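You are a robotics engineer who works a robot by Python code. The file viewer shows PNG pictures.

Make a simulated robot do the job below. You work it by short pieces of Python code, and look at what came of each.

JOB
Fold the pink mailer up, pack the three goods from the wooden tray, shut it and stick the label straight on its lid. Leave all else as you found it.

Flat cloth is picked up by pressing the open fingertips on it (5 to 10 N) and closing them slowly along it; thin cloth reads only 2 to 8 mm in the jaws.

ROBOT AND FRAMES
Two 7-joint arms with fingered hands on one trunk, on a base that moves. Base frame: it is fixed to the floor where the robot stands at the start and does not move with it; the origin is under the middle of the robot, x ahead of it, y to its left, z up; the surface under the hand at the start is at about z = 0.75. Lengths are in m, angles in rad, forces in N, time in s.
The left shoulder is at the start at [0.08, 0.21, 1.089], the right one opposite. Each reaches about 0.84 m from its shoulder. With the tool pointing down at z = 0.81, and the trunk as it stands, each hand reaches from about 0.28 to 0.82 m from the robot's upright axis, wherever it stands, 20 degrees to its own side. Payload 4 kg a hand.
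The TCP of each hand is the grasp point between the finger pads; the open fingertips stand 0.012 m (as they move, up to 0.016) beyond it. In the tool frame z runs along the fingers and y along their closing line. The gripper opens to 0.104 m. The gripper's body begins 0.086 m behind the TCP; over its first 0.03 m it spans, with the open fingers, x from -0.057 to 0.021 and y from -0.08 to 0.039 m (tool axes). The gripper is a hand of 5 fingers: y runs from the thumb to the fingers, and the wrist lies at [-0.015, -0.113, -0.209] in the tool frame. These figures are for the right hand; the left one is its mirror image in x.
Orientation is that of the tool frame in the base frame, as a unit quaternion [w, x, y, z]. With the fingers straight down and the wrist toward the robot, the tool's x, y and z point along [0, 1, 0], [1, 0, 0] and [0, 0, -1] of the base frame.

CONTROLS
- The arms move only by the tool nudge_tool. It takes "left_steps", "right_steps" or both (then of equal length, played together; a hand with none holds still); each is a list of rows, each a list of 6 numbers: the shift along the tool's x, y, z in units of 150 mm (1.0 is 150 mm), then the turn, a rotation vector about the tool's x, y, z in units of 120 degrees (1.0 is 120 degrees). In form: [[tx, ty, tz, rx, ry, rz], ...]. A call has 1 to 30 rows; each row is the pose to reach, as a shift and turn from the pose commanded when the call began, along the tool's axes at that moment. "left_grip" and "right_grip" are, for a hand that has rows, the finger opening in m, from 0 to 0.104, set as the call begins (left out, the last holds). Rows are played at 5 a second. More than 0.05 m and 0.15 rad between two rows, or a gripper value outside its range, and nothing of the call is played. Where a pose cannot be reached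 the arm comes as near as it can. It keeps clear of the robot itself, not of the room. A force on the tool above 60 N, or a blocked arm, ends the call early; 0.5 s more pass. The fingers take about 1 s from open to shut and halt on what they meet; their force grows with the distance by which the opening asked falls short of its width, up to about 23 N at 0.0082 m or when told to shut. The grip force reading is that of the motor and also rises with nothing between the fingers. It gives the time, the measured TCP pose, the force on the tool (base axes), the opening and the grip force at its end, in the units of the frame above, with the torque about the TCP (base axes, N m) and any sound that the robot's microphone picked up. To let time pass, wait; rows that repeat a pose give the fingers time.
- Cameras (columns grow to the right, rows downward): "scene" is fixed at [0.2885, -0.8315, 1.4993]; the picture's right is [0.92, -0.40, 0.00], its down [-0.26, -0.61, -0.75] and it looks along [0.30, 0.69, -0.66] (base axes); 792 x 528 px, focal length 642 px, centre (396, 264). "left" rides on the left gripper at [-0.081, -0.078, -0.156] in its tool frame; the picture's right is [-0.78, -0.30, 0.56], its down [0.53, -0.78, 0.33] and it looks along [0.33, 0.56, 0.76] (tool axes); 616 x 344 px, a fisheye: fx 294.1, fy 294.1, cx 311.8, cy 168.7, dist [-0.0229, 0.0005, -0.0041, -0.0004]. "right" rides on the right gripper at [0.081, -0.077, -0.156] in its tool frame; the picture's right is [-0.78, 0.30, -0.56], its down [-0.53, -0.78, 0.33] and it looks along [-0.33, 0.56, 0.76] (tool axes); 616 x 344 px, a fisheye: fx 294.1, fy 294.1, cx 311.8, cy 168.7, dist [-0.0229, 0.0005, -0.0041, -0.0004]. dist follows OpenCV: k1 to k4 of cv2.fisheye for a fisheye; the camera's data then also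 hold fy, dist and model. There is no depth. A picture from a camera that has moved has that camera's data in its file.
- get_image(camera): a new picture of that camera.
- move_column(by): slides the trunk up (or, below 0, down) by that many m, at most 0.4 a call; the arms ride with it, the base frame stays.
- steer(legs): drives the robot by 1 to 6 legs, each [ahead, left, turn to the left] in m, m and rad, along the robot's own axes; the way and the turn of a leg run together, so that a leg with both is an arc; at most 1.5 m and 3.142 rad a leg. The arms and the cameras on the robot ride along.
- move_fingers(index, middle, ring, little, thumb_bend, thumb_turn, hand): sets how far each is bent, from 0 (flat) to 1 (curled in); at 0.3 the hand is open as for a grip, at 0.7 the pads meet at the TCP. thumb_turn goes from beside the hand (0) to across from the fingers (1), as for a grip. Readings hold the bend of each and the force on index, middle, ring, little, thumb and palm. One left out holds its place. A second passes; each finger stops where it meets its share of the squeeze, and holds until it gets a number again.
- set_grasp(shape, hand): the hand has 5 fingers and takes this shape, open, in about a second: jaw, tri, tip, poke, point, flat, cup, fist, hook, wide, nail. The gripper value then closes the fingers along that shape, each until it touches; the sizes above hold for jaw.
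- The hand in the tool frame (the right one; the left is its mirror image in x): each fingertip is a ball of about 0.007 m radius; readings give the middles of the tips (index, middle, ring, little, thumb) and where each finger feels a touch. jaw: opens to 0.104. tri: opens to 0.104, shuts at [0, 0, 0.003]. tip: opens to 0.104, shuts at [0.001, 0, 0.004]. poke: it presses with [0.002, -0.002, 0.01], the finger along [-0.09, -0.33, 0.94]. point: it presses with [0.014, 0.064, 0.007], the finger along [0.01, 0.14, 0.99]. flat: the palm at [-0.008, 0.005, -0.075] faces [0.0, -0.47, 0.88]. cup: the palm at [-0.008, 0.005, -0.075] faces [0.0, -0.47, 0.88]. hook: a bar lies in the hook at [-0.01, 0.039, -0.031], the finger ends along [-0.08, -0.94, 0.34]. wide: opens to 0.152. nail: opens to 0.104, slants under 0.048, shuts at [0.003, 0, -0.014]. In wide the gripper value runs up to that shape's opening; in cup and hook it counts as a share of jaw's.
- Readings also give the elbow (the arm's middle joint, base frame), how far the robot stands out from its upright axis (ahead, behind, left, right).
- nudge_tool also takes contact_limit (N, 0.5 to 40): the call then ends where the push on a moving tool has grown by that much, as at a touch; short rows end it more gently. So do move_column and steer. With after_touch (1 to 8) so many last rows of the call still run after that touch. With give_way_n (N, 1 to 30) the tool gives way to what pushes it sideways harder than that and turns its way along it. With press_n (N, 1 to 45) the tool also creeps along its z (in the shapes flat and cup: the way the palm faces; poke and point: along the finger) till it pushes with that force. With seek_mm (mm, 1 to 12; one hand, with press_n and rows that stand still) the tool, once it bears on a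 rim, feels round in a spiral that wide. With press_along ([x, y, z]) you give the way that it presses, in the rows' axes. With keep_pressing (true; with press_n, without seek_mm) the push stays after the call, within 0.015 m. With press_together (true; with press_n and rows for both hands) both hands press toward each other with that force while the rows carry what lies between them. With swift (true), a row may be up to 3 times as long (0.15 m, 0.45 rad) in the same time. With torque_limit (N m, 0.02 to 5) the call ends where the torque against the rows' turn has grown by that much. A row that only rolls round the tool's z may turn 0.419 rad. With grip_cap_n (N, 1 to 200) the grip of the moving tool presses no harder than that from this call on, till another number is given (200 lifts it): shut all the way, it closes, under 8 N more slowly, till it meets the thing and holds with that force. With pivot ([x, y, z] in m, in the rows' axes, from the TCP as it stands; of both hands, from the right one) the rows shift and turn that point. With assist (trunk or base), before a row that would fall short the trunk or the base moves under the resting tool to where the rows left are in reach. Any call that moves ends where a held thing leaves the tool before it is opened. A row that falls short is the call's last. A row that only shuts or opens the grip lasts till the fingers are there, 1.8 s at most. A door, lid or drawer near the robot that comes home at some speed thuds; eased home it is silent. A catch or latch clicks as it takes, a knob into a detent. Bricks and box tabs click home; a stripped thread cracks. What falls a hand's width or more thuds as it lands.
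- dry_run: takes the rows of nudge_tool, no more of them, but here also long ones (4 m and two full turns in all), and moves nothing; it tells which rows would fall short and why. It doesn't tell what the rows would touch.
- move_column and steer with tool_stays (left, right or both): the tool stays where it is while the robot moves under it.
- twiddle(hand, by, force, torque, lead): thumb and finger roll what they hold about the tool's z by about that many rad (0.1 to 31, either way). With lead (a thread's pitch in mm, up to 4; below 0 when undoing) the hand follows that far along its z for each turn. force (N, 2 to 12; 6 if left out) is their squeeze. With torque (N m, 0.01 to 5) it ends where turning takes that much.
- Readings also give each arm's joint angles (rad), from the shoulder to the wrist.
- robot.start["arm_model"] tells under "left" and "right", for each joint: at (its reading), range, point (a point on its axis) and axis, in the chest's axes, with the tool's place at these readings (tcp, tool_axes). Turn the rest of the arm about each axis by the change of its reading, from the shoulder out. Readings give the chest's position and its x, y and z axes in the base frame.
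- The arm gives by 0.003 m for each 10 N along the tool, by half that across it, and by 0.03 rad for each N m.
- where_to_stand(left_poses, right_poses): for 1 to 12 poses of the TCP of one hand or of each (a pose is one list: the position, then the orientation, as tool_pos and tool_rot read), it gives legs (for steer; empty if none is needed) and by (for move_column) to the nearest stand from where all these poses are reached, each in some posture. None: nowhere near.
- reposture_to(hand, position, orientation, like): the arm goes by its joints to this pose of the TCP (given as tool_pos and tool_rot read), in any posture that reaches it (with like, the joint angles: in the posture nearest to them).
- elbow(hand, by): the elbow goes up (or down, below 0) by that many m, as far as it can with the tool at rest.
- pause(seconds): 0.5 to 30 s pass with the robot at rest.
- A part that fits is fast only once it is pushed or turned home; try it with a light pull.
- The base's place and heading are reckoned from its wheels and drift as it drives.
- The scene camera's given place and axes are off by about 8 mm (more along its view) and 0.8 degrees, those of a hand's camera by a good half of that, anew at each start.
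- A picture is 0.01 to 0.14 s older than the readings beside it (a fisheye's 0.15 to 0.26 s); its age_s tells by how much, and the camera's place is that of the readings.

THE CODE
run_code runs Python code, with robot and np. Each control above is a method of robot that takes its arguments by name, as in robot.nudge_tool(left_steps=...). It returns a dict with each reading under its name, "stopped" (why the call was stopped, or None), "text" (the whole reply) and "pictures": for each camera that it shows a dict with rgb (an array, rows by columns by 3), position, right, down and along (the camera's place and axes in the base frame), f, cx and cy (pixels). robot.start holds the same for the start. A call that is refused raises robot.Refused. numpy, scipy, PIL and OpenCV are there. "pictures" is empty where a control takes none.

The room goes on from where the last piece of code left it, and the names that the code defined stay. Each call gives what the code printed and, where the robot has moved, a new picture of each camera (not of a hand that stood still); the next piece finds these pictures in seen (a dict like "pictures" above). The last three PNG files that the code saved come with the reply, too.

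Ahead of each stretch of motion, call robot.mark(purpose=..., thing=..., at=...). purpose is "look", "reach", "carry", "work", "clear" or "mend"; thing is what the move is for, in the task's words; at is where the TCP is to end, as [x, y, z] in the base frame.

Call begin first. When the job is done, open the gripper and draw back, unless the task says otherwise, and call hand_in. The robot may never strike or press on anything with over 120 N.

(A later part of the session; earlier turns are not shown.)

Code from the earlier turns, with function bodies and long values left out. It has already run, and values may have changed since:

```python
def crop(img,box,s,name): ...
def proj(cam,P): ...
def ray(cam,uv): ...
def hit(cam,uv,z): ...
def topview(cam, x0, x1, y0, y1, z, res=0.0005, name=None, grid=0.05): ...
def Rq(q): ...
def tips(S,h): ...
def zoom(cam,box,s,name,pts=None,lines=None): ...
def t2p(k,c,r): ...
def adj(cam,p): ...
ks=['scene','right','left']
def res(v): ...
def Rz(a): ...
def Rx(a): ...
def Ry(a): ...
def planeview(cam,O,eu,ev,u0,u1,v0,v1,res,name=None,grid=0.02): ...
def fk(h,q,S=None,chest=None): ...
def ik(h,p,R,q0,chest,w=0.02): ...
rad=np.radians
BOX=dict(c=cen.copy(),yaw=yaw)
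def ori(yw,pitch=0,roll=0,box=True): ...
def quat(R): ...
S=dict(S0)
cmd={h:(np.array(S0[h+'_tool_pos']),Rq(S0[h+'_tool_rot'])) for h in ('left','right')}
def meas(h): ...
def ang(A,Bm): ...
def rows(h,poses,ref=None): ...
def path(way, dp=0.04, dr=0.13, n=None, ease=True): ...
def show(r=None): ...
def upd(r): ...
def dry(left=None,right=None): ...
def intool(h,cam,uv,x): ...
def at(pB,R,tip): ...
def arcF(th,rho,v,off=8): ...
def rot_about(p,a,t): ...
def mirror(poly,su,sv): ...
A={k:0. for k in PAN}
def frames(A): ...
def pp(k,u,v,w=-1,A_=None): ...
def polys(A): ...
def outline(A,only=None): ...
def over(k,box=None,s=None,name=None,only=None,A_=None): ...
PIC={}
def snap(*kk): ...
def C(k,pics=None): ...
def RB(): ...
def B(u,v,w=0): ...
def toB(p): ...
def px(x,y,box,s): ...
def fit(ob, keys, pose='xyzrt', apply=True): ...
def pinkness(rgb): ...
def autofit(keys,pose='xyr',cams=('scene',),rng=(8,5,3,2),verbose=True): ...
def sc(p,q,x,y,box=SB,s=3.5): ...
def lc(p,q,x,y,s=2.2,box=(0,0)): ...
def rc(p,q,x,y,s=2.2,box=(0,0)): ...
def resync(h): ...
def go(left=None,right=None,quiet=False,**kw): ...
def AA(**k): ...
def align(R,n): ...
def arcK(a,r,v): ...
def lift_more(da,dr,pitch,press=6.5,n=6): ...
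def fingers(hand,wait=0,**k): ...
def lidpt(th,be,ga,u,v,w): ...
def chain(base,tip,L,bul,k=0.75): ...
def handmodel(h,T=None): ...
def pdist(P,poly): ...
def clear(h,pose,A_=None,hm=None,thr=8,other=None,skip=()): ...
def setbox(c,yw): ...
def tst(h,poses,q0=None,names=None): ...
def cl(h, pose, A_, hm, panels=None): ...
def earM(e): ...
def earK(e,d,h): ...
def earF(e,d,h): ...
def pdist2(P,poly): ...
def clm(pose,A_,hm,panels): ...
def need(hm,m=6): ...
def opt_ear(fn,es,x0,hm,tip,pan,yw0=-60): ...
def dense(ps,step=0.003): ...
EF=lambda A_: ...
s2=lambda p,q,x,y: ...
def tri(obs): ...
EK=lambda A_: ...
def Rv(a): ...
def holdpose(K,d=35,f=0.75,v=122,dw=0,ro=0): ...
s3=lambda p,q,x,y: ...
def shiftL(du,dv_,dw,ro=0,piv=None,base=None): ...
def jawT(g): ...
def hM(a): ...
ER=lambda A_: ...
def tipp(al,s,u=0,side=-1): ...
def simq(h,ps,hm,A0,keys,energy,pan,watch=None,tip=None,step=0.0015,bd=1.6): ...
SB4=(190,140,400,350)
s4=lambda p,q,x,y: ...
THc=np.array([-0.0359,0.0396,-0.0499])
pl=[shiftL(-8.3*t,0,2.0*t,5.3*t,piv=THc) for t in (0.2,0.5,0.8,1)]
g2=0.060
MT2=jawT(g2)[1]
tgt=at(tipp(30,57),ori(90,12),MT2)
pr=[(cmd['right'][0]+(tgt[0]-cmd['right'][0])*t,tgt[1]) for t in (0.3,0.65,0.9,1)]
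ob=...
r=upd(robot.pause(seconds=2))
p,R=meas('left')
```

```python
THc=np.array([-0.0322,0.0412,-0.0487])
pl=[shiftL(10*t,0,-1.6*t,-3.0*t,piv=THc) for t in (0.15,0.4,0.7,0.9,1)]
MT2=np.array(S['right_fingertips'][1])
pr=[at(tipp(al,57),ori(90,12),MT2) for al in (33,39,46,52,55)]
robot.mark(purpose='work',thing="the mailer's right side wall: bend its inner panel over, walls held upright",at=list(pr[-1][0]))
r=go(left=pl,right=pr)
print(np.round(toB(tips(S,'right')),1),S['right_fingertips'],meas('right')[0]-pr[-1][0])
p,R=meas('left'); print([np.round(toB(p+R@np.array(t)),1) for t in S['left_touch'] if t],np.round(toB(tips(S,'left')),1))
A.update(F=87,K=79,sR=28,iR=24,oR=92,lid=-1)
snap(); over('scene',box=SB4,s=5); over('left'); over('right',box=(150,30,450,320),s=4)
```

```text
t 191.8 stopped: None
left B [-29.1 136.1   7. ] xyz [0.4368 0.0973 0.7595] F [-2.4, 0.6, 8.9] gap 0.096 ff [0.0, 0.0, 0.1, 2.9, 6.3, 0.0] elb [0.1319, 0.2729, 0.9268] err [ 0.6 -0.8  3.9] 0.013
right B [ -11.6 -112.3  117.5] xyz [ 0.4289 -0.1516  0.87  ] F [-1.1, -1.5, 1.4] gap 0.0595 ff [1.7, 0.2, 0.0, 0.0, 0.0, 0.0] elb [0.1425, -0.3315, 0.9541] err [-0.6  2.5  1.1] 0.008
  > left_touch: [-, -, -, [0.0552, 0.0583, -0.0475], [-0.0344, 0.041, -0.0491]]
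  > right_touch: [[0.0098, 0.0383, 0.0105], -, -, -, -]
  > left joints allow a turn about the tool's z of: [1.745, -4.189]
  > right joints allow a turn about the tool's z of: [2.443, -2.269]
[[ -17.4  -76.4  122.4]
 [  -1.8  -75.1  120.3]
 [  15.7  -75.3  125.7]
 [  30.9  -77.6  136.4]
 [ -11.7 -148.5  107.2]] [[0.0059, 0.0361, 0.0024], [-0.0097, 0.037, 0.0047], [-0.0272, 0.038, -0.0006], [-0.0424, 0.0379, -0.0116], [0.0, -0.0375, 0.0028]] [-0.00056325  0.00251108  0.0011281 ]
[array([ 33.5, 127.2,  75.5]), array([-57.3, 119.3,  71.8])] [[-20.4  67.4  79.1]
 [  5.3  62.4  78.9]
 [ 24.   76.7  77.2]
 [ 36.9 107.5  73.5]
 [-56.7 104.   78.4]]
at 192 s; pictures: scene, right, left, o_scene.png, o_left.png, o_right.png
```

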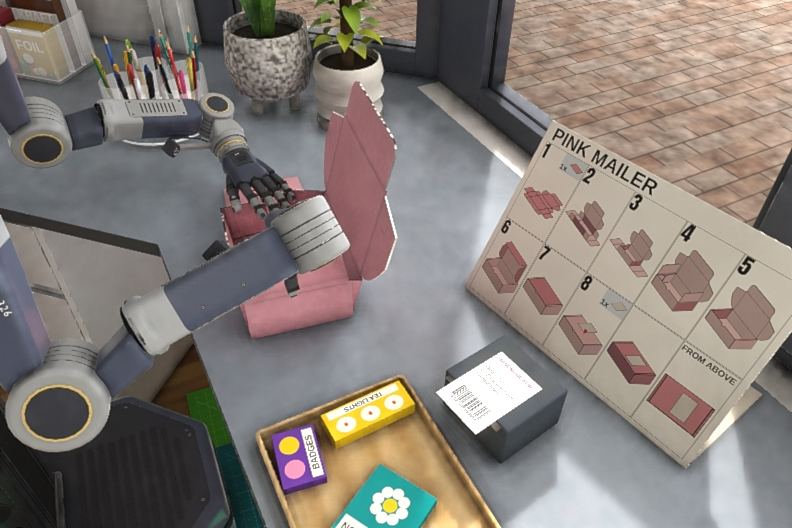

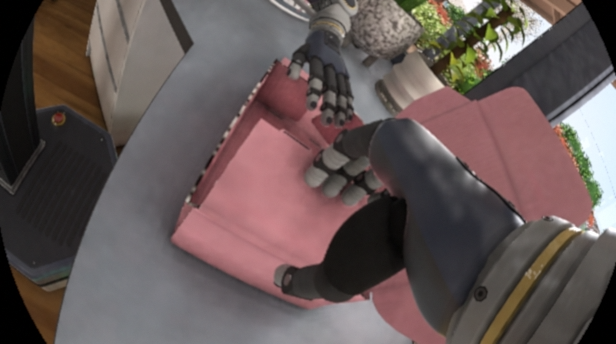

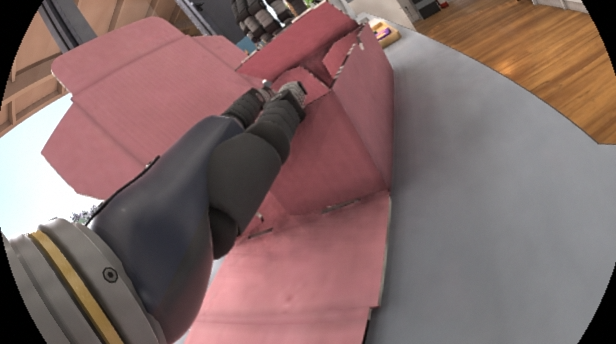

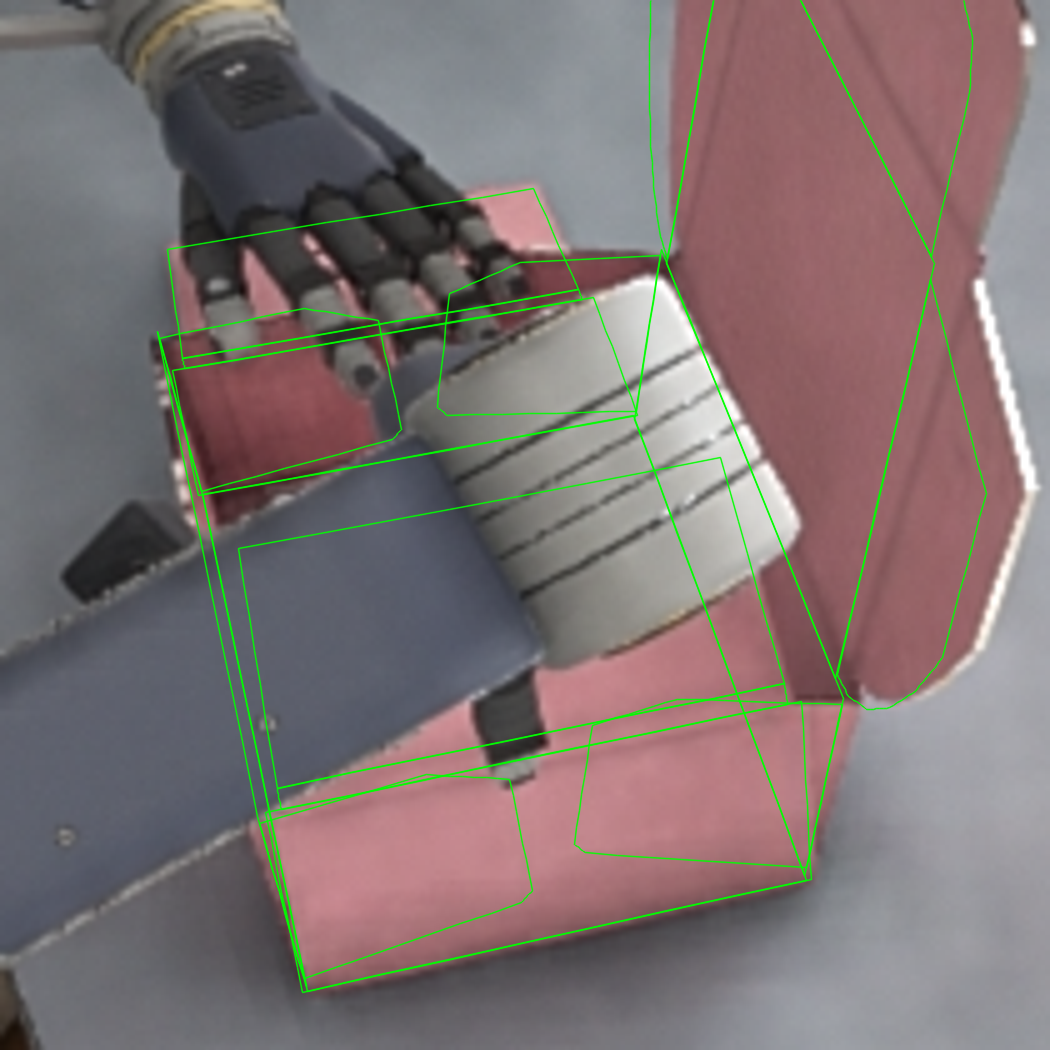

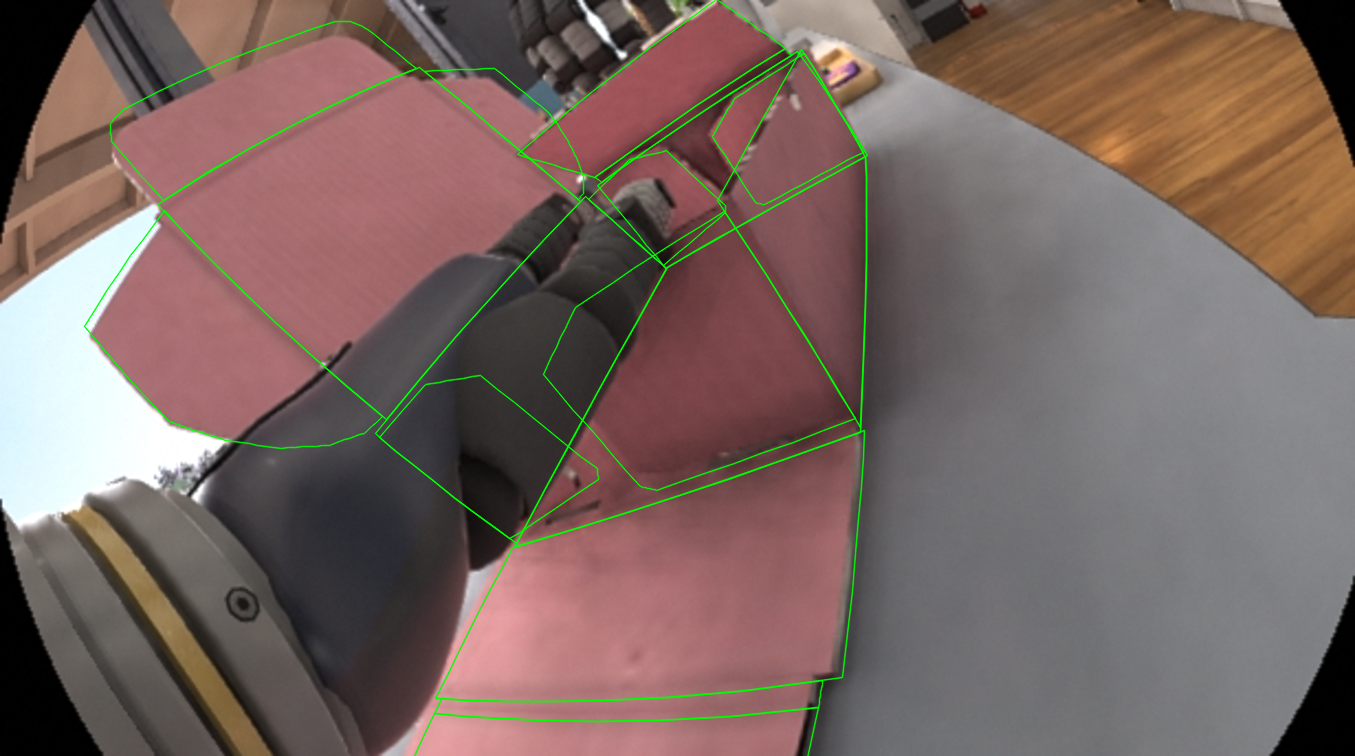

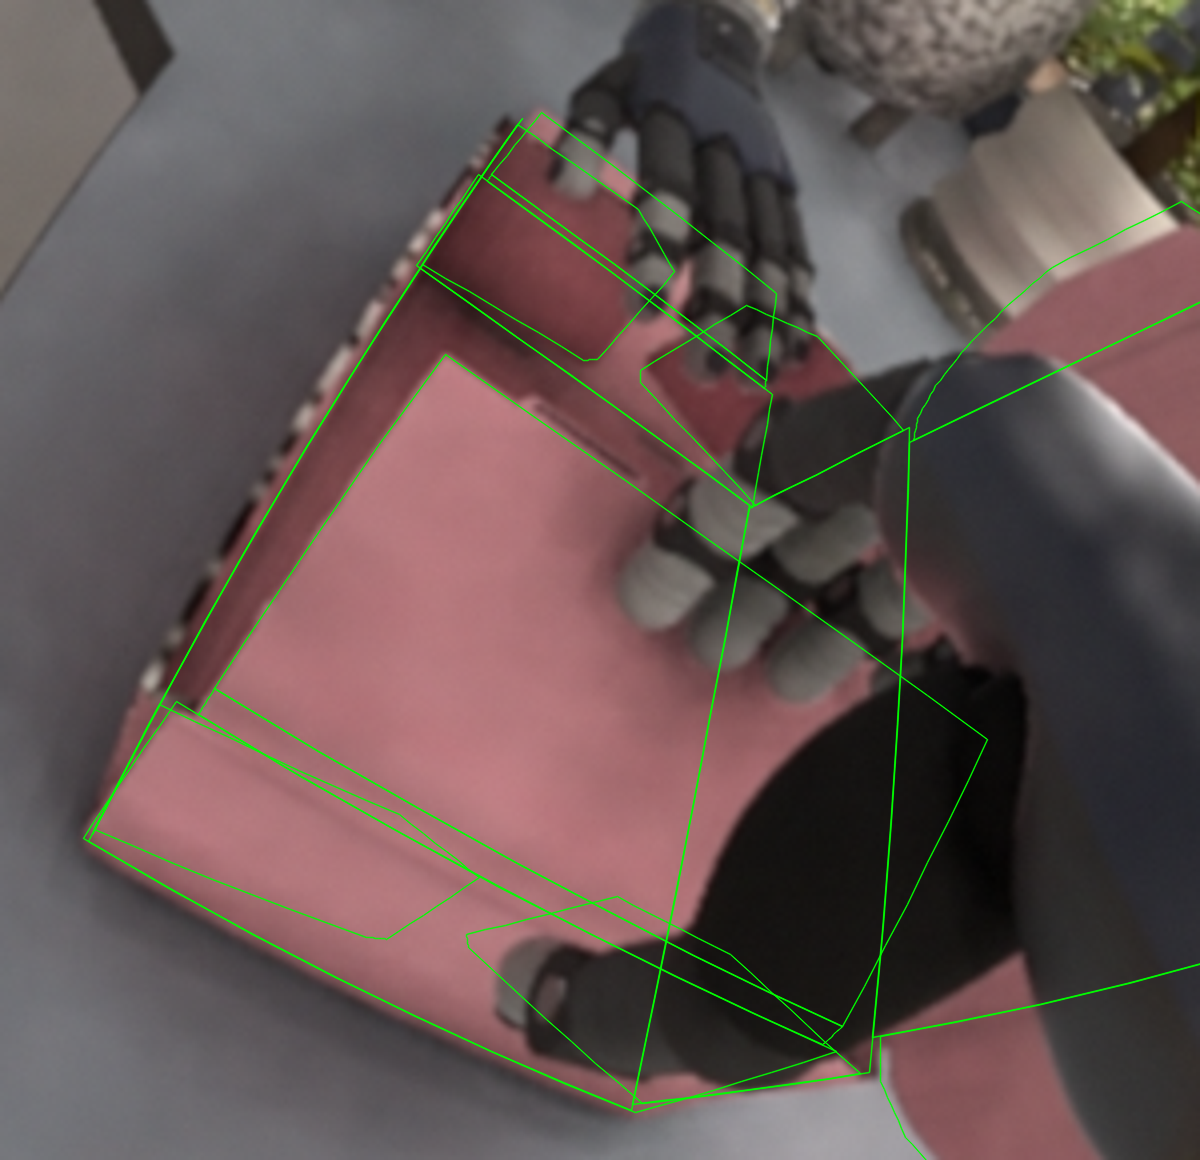

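```python
THc=np.array([-0.0344,0.041,-0.0491])
pl=[shiftL(-7.0*t,0,2.6*t,4.6*t,piv=THc) for t in (0.3,0.7,1,1,1)]
pr=[at(tipp(al,57),ori(90,pt),MT2) for al,pt in ((57,12),(61,11.5),(67,11),(73,10.5),(76,10))]
robot.mark(purpose='work',thing="the mailer's right side wall: bend its inner panel over, walls held upright",at=list(pr[-1][0]))
r=go(left=pl,right=pr)
print(np.round(toB(tips(S,'right')),1),S['right_fingertips'],meas('right')[0]-pr[-1][0])
p,R=meas('left'); print([np.round(toB(p+R@np.array(t)),1) for t in S['left_touch'] if t],np.round(toB(tips(S,'left')),1))
A.update(F=81,K=81,sR=45,iR=28,oR=92,lid=-1)
snap(); over('scene',box=SB4,s=5); over('left',box=(200,0,420,160),s=5.5); over('right',box=(150,30,450,320),s=4)
```

```text
t 193.4 stopped: None
left B [-41.  136.    7.9] xyz [0.425  0.0984 0.7604] F [-2.7, 1.2, 7.7] gap 0.096 ff [0.1, 0.1, 0.0, 6.1, 1.3, 0.0] elb [0.1289, 0.2687, 0.9271] err [ 1.  -0.9  4.2] 0.025
right B [ -10.1 -101.4  100.3] xyz [ 0.4315 -0.1409  0.8528] F [-0.8, -0.6, 2.3] gap 0.0612 ff [1.8, 0.0, 0.0, 0.0, 0.1, 0.0] elb [0.1498, -0.327, 0.9539] err [0.8 1.1 1. ] 0.013
  > left_touch: [-, -, -, [0.0556, 0.0531, -0.046], [-0.0299, 0.0414, -0.0482]]
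  > right_touch: [[0.0106, 0.0407, 0.0119], -, -, -, -]
  > left joints allow a turn about the tool's z of: [1.745, -4.189]
  > right joints allow a turn about the tool's z of: [2.618, -2.443]
[[ -16.2  -62.9  104.1]
 [   0.2  -64.2  102.3]
 [  17.1  -64.   107. ]
 [  32.4  -65.9  117.6]
 [ -10.1 -137.9   91.3]] [[0.006, 0.0386, 0.0028], [-0.0104, 0.037, 0.0041], [-0.0272, 0.038, -0.0006], [-0.0424, 0.0379, -0.0116], [0.0, -0.0375, 0.0028]] [0.0007974  0.00111013 0.00097856]
[array([ 25.2, 130.5,  68.1]), array([-60.3, 119.2,  73.3])] [[-27.3  67.   79. ]
 [ -1.6  62.1  77.1]
 [ 16.8  76.4  74.2]
 [ 31.2 107.   68.9]
 [-58.6 104.8  80.8]]
at 193 s; pictures: scene, right, left, o_scene.png, o_left.png, o_right.png
```

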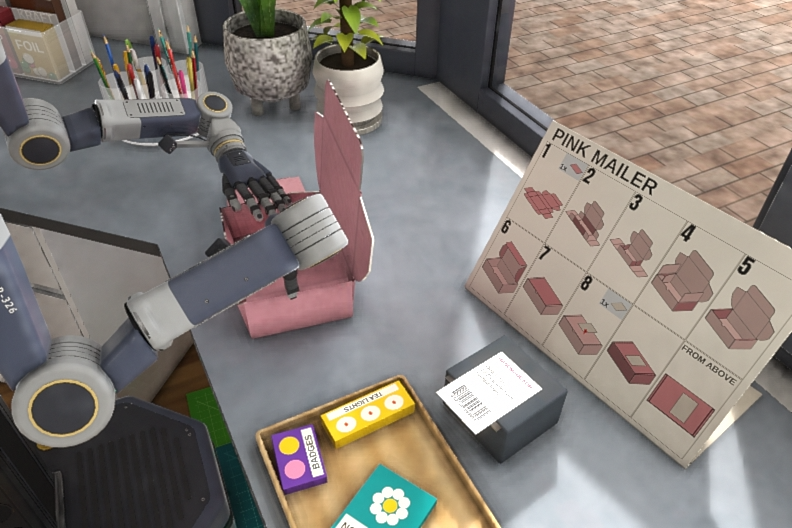

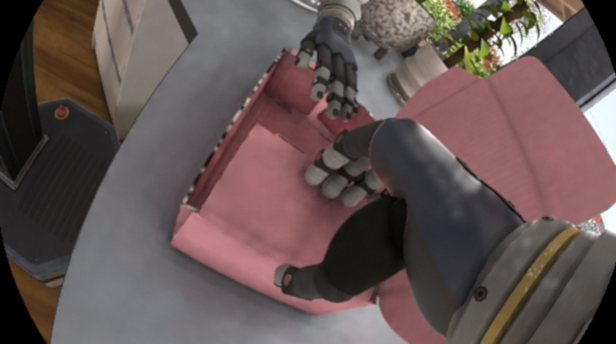

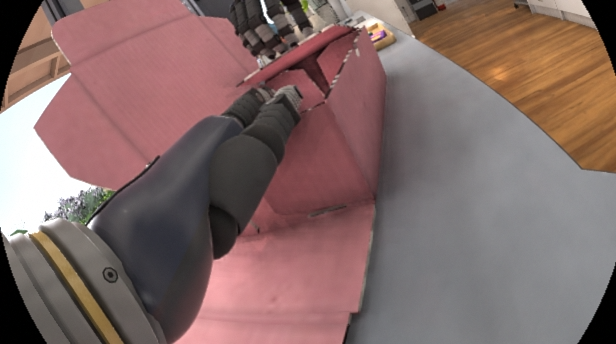

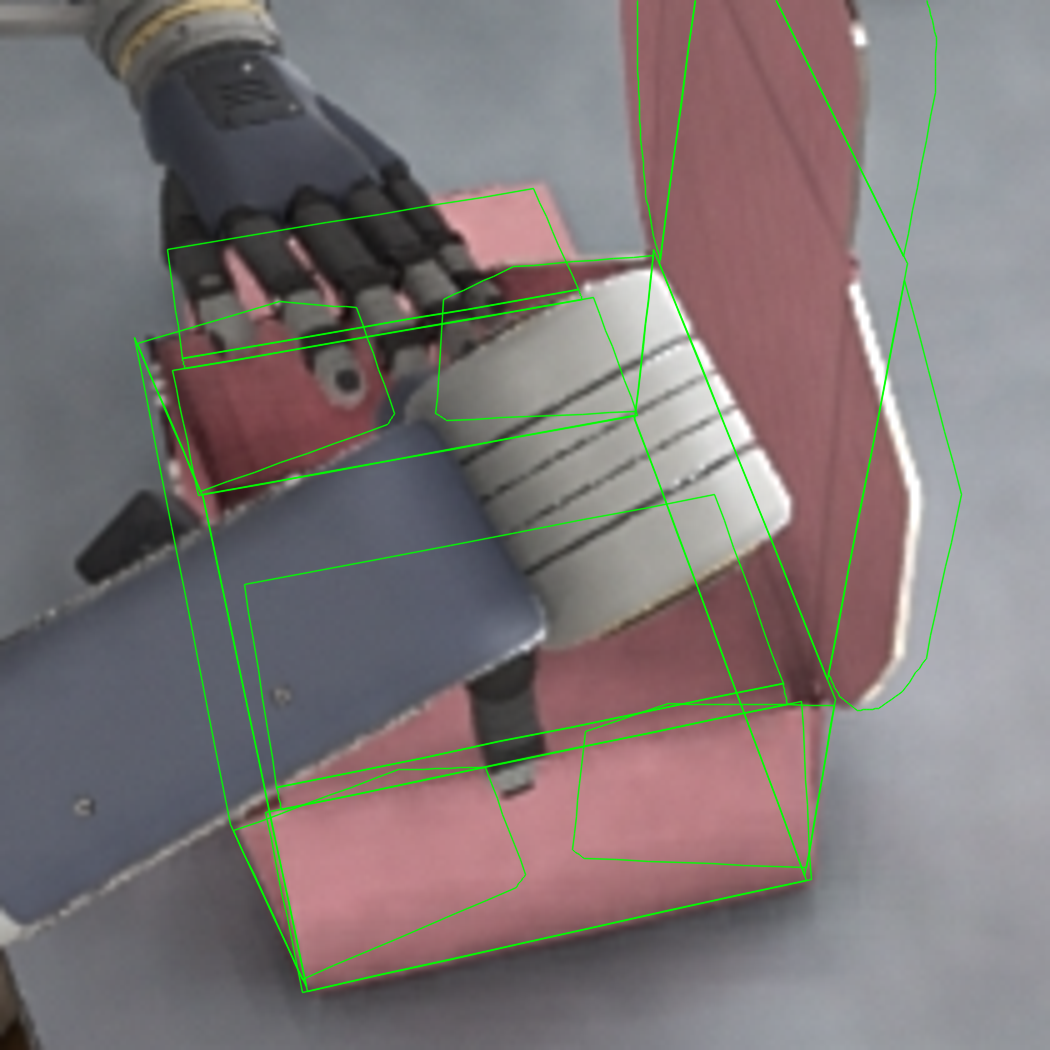

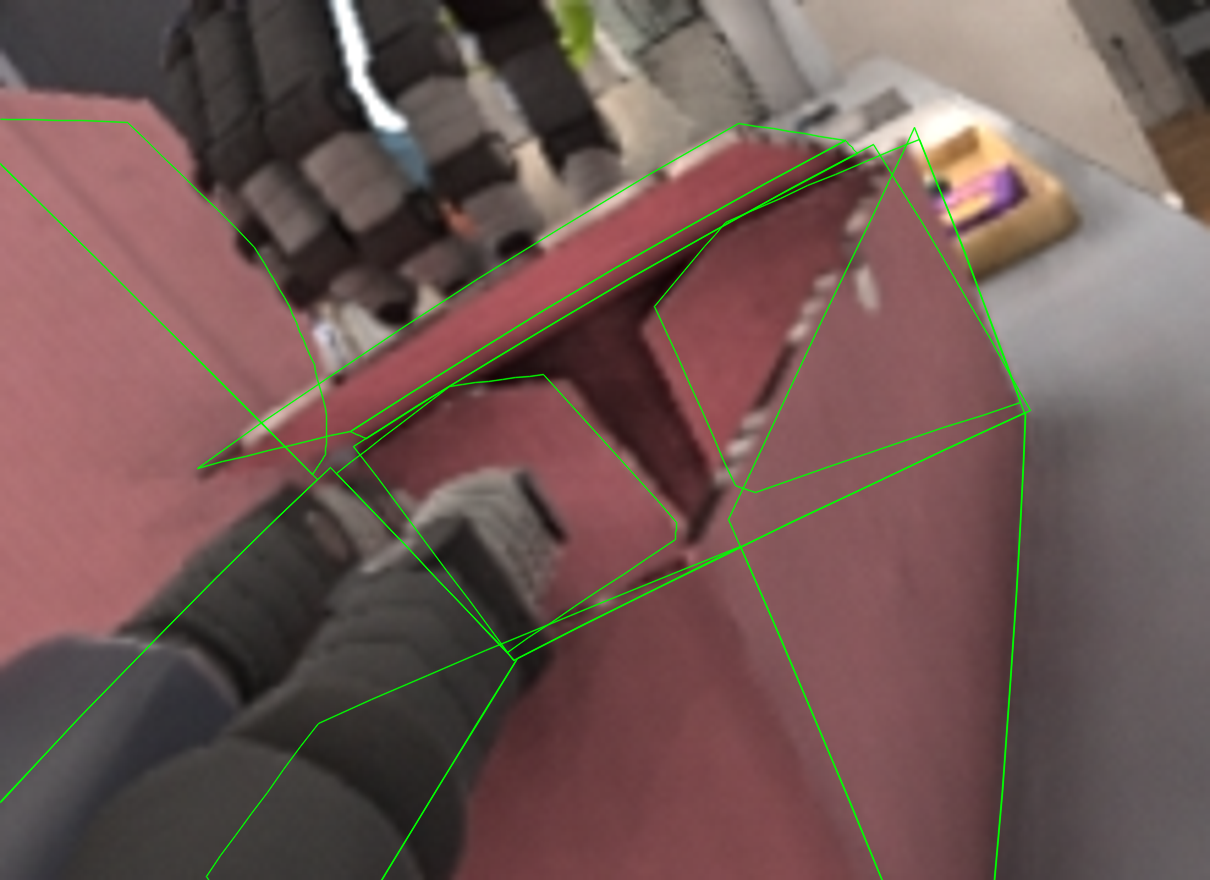

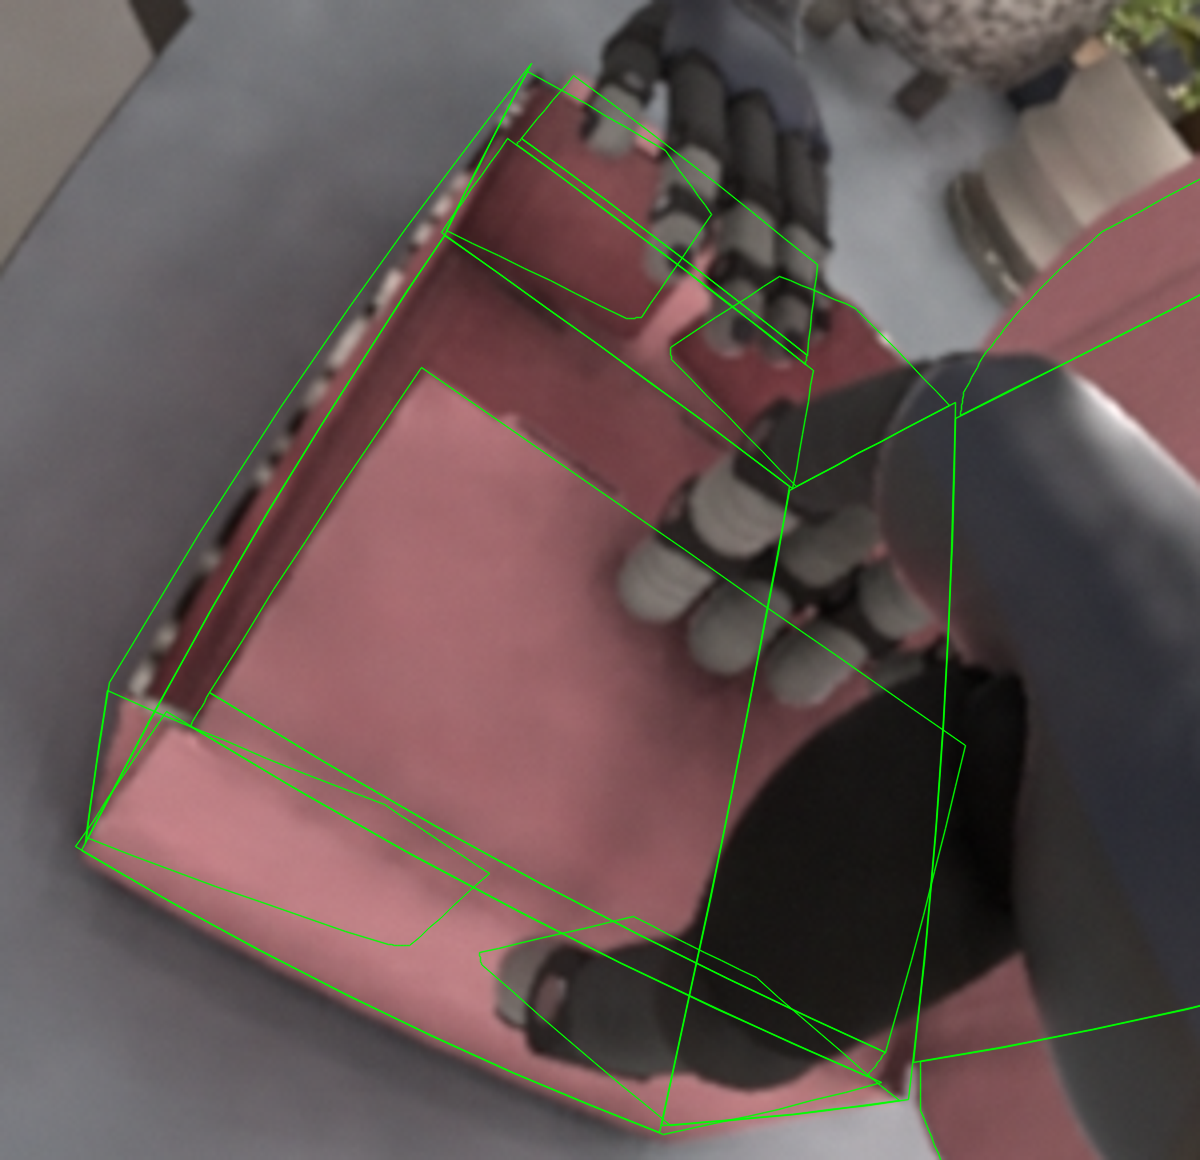

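```python
A.update(F=84.5,K=85)
g3=0.055; MT3=MT2-np.array([0,(g2-g3)/2,0]); MT3[1]=0.0345; MT3[0]=-0.0105
pr=[at(tipp(al,s),ori(90,pt),MT3) for al,s,pt in ((81,56.5,10),(90,56,9.5),(100,56,9),(110,56.5,8),(119,57.5,7),(124,58,6.5))]
print([np.round(toB(q[0]+q[1]@np.array([0,-0.035,0.003]))) for q in pr])
robot.mark(purpose='work',thing="the mailer's right side wall: roll its inner panel down over the ears",at=list(pr[-1][0]))
r=go(right=pr,right_grip=g3)
print(np.round(toB(tips(S,'right')),1),S['right_fingertips'],meas('right')[0]-pr[-1][0])
p,R=meas('left'); print([np.round(toB(p+R@np.array(t)),1) for t in S['left_touch'] if t])
A.update(sR=85,iR=39,oR=89,eFR=90,eKR=90)
snap(); over('scene',box=SB4,s=5); over('left',box=(200,0,420,160),s=5.5); over('right',box=(150,30,450,320),s=4)
```

```text
[array([ -10., -133.,   86.]), array([ -10., -131.,   77.]), array([ -10., -130.,   68.]), array([ -11., -131.,   58.]), array([ -10., -132.,   50.]), array([ -11., -134.,   45.])]
t 195.1 stopped: stopped in row 6 (right hand): the force on the tool passed its limit at 63 N (the readings are from after the stop); the commanded pose is now the measured one
left B [-39.  136.6   4.8] xyz [0.427  0.0988 0.7573] F [1.2, 0.2, 4.8] gap 0.096 ff [0.0, 0.1, 0.0, 0.4, 3.5, 0.1] elb [0.1237, 0.2676, 0.9281] err [ 3.  -0.5  1.1] 0.006
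right B [ -7.5 -96.4  85.4] xyz [ 0.4346 -0.1362  0.8379] F [1.0, -0.3, 0.7] gap 0.0667 ff [1.0, 0.7, 0.0, 0.0, 0.0, 0.1] elb [0.148, -0.3268, 0.9477] err [0. 0. 0.] 0.014
  > left_touch: [-, -, -, [0.0562, 0.0509, -0.0509], [-0.0328, 0.0403, -0.0492]]
  > right_touch: [[0.0103, 0.0347, 0.0121], [-0.0071, 0.0329, 0.0118], -, -, -]
  > right joints allow a turn about the tool's z of: [1.745, -2.443]
  > stops so far: 1, the hardest at 63 N
  > stopped in row 6 (right hand): the force on the tool passed its limit at 63 N (the readings are from after the stop); the commanded pose is now the measured one
[[ -12.6  -63.3   85. ]
 [   4.2  -62.9   84.4]
 [  19.9  -62.9   89. ]
 [  34.8  -63.2  101. ]
 [  -8.  -141.9   77.2]] [[0.0054, 0.0328, 0.0038], [-0.0114, 0.0333, 0.0045], [-0.0271, 0.034, 0.0], [-0.042, 0.0351, -0.0119], [0.0, -0.0461, 0.0034]] [0.00327964 0.00272289 0.03298119]
[array([ 28.1, 135.4,  66.7]), array([-60.2, 120.4,  71.2])]
at 195 s; hardest force stop 63 N; pictures: scene, right, o_scene.png, o_left.png, o_right.png
```

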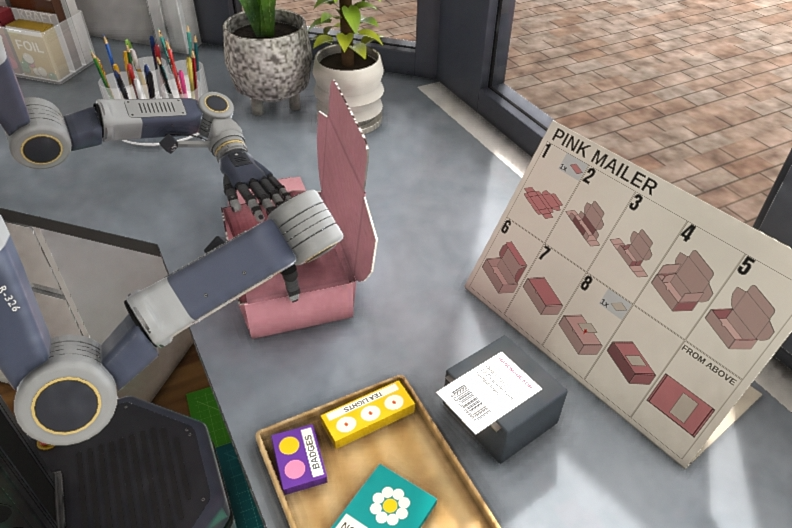

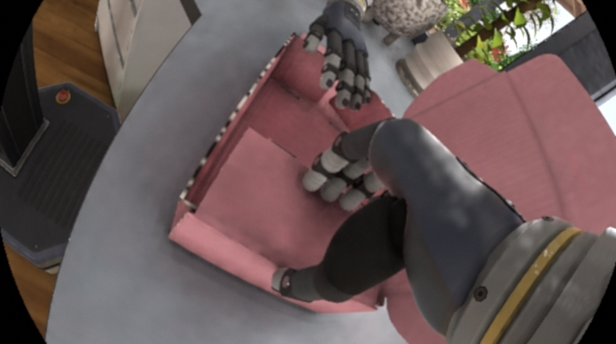

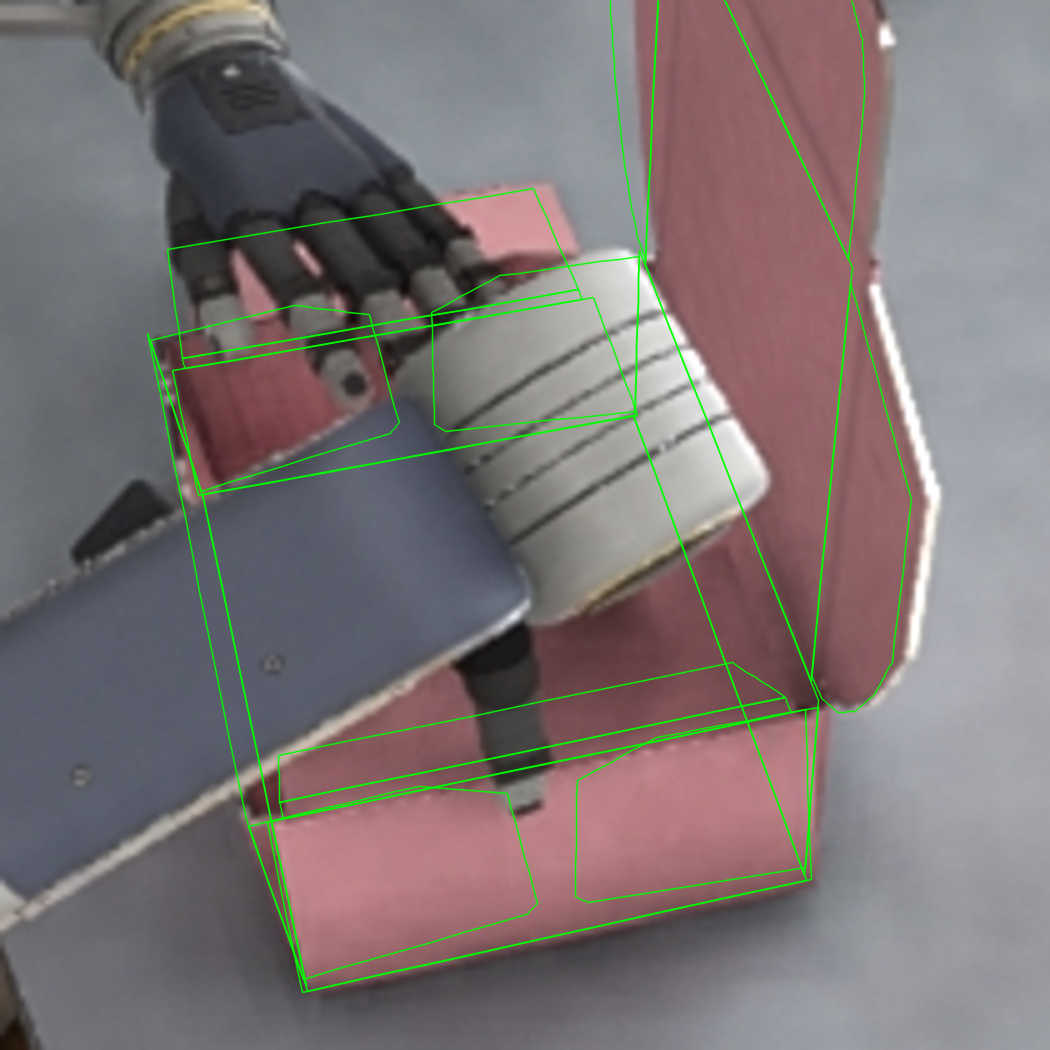

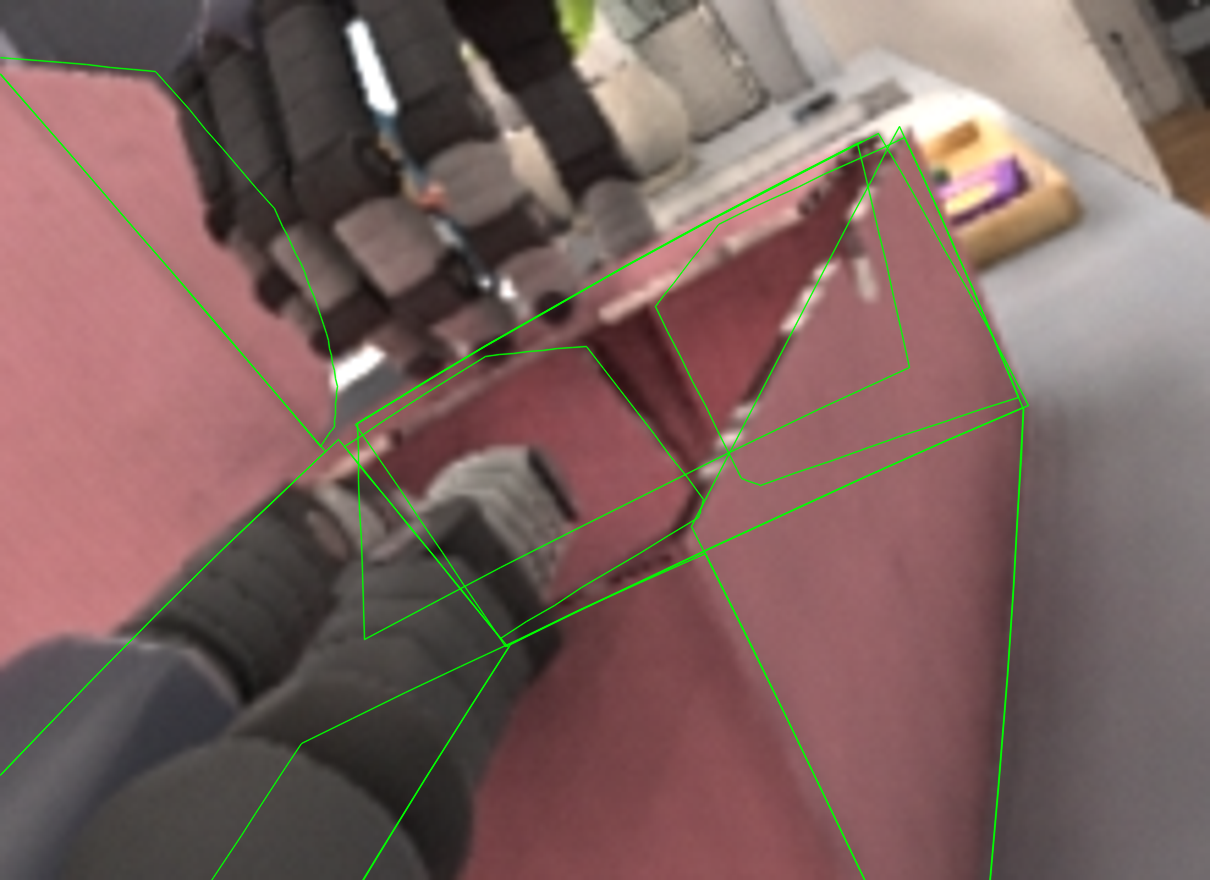

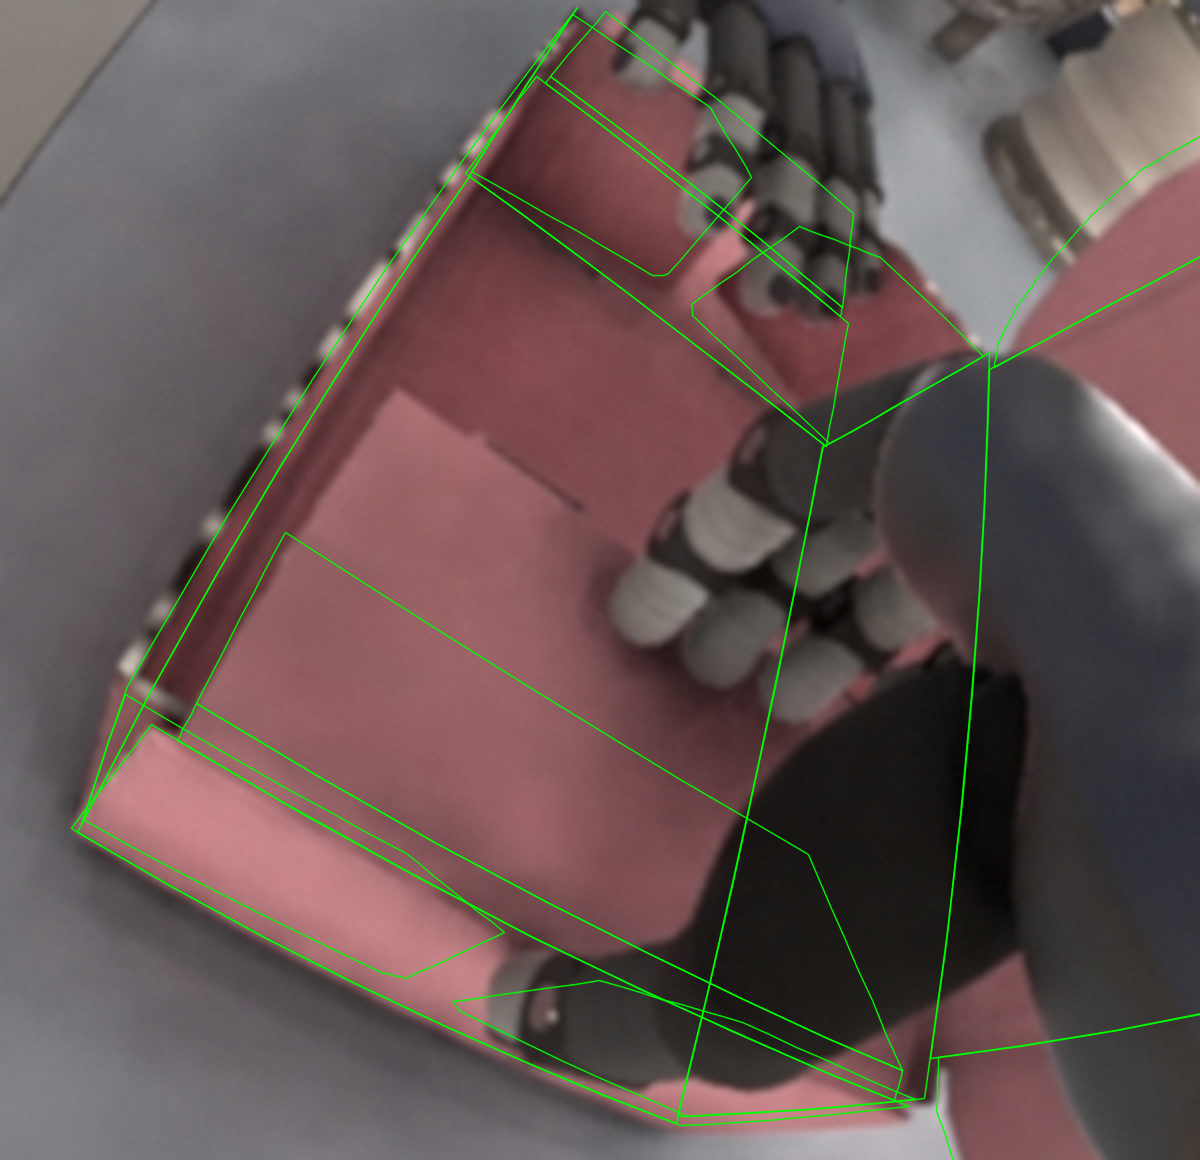

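```python
BOX['c']=BOX['c']+RB()@np.array([0.0025,0,0]); BOX['yaw']-=rad(1.1)
TT=np.array(S['right_fingertips']); MTn=TT[1]
pv=toB(cmd['right'][0]+cmd['right'][1]@MTn); print(pv)
pr=[at((1,pv[1]-0.7*i,pv[2]+0.2*i),ori(90,pt),MTn) for i,pt in enumerate((13,17.5,20))]
print([np.round(toB(q[0]+q[1]@TT[4]),1) for q in pr])
robot.mark(purpose='mend',thing="the mailer's right side wall: bring the thumb down outside it",at=list(pr[-1][0]))
r=go(right=pr,contact_limit=8)
print(np.round(toB(tips(S,'right')),1),S['right_fingertips'])
A.update(sR=62,iR=32,oR=88,K=84,F=84,eKL=78,lid=-2)
snap(); over('scene',box=SB4,s=5); over('left',box=(200,0,420,160),s=5.5); over('right',box=(150,30,450,330),s=4)
```

```text
[  2.59063321 -62.76909293  84.69859367]
[array([ -10.4, -140.4,   67.9]), array([ -10.4, -139.5,   62.1]), array([ -10.4, -139.2,   59. ])]
t 196.5 stopped: None
left B [-45.2 134.2   5.9] xyz [0.4258 0.0974 0.7584] F [-0.2, 0.2, 5.3] gap 0.096 ff [0.0, 0.0, 0.0, 1.7, 3.6, 0.1] elb [0.1269, 0.269, 0.9298] err [ 1.8 -1.9  2.2] 0.006
right B [-10.3 -97.   79.1] xyz [ 0.4324 -0.1364  0.8316] F [0.1, -2.6, 3.8] gap 0.0442 ff [1.5, 0.7, 0.0, 0.0, 2.1, 0.1] elb [0.1254, -0.3095, 0.9384] err [ 0.1 -0.1  1.2] 0.014
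  > left_touch: [-, -, -, [0.0546, 0.0468, -0.0504], [-0.0317, 0.0407, -0.0483]]
  > right_touch: [[0.0098, 0.0266, 0.0122], [-0.0067, 0.0252, 0.0114], -, -, [-0.0005, -0.0272, 0.0053]]
  > right joints allow a turn about the tool's z of: [2.967, -2.269]
  > stops so far: 1, the hardest at 63 N
[[ -16.2  -70.3   84.1]
 [   0.5  -69.1   84.7]
 [  17.   -75.3   87.4]
 [  32.7  -78.    99. ]
 [ -10.8 -127.1   65.1]] [[0.0061, 0.0268, 0.0042], [-0.0106, 0.0283, 0.0043], [-0.0272, 0.0234, -0.0002], [-0.043, 0.0249, -0.0119], [0.0003, -0.033, 0.0031]]
at 196 s; pictures: scene, right, o_scene.png, o_left.png, o_right.png
```

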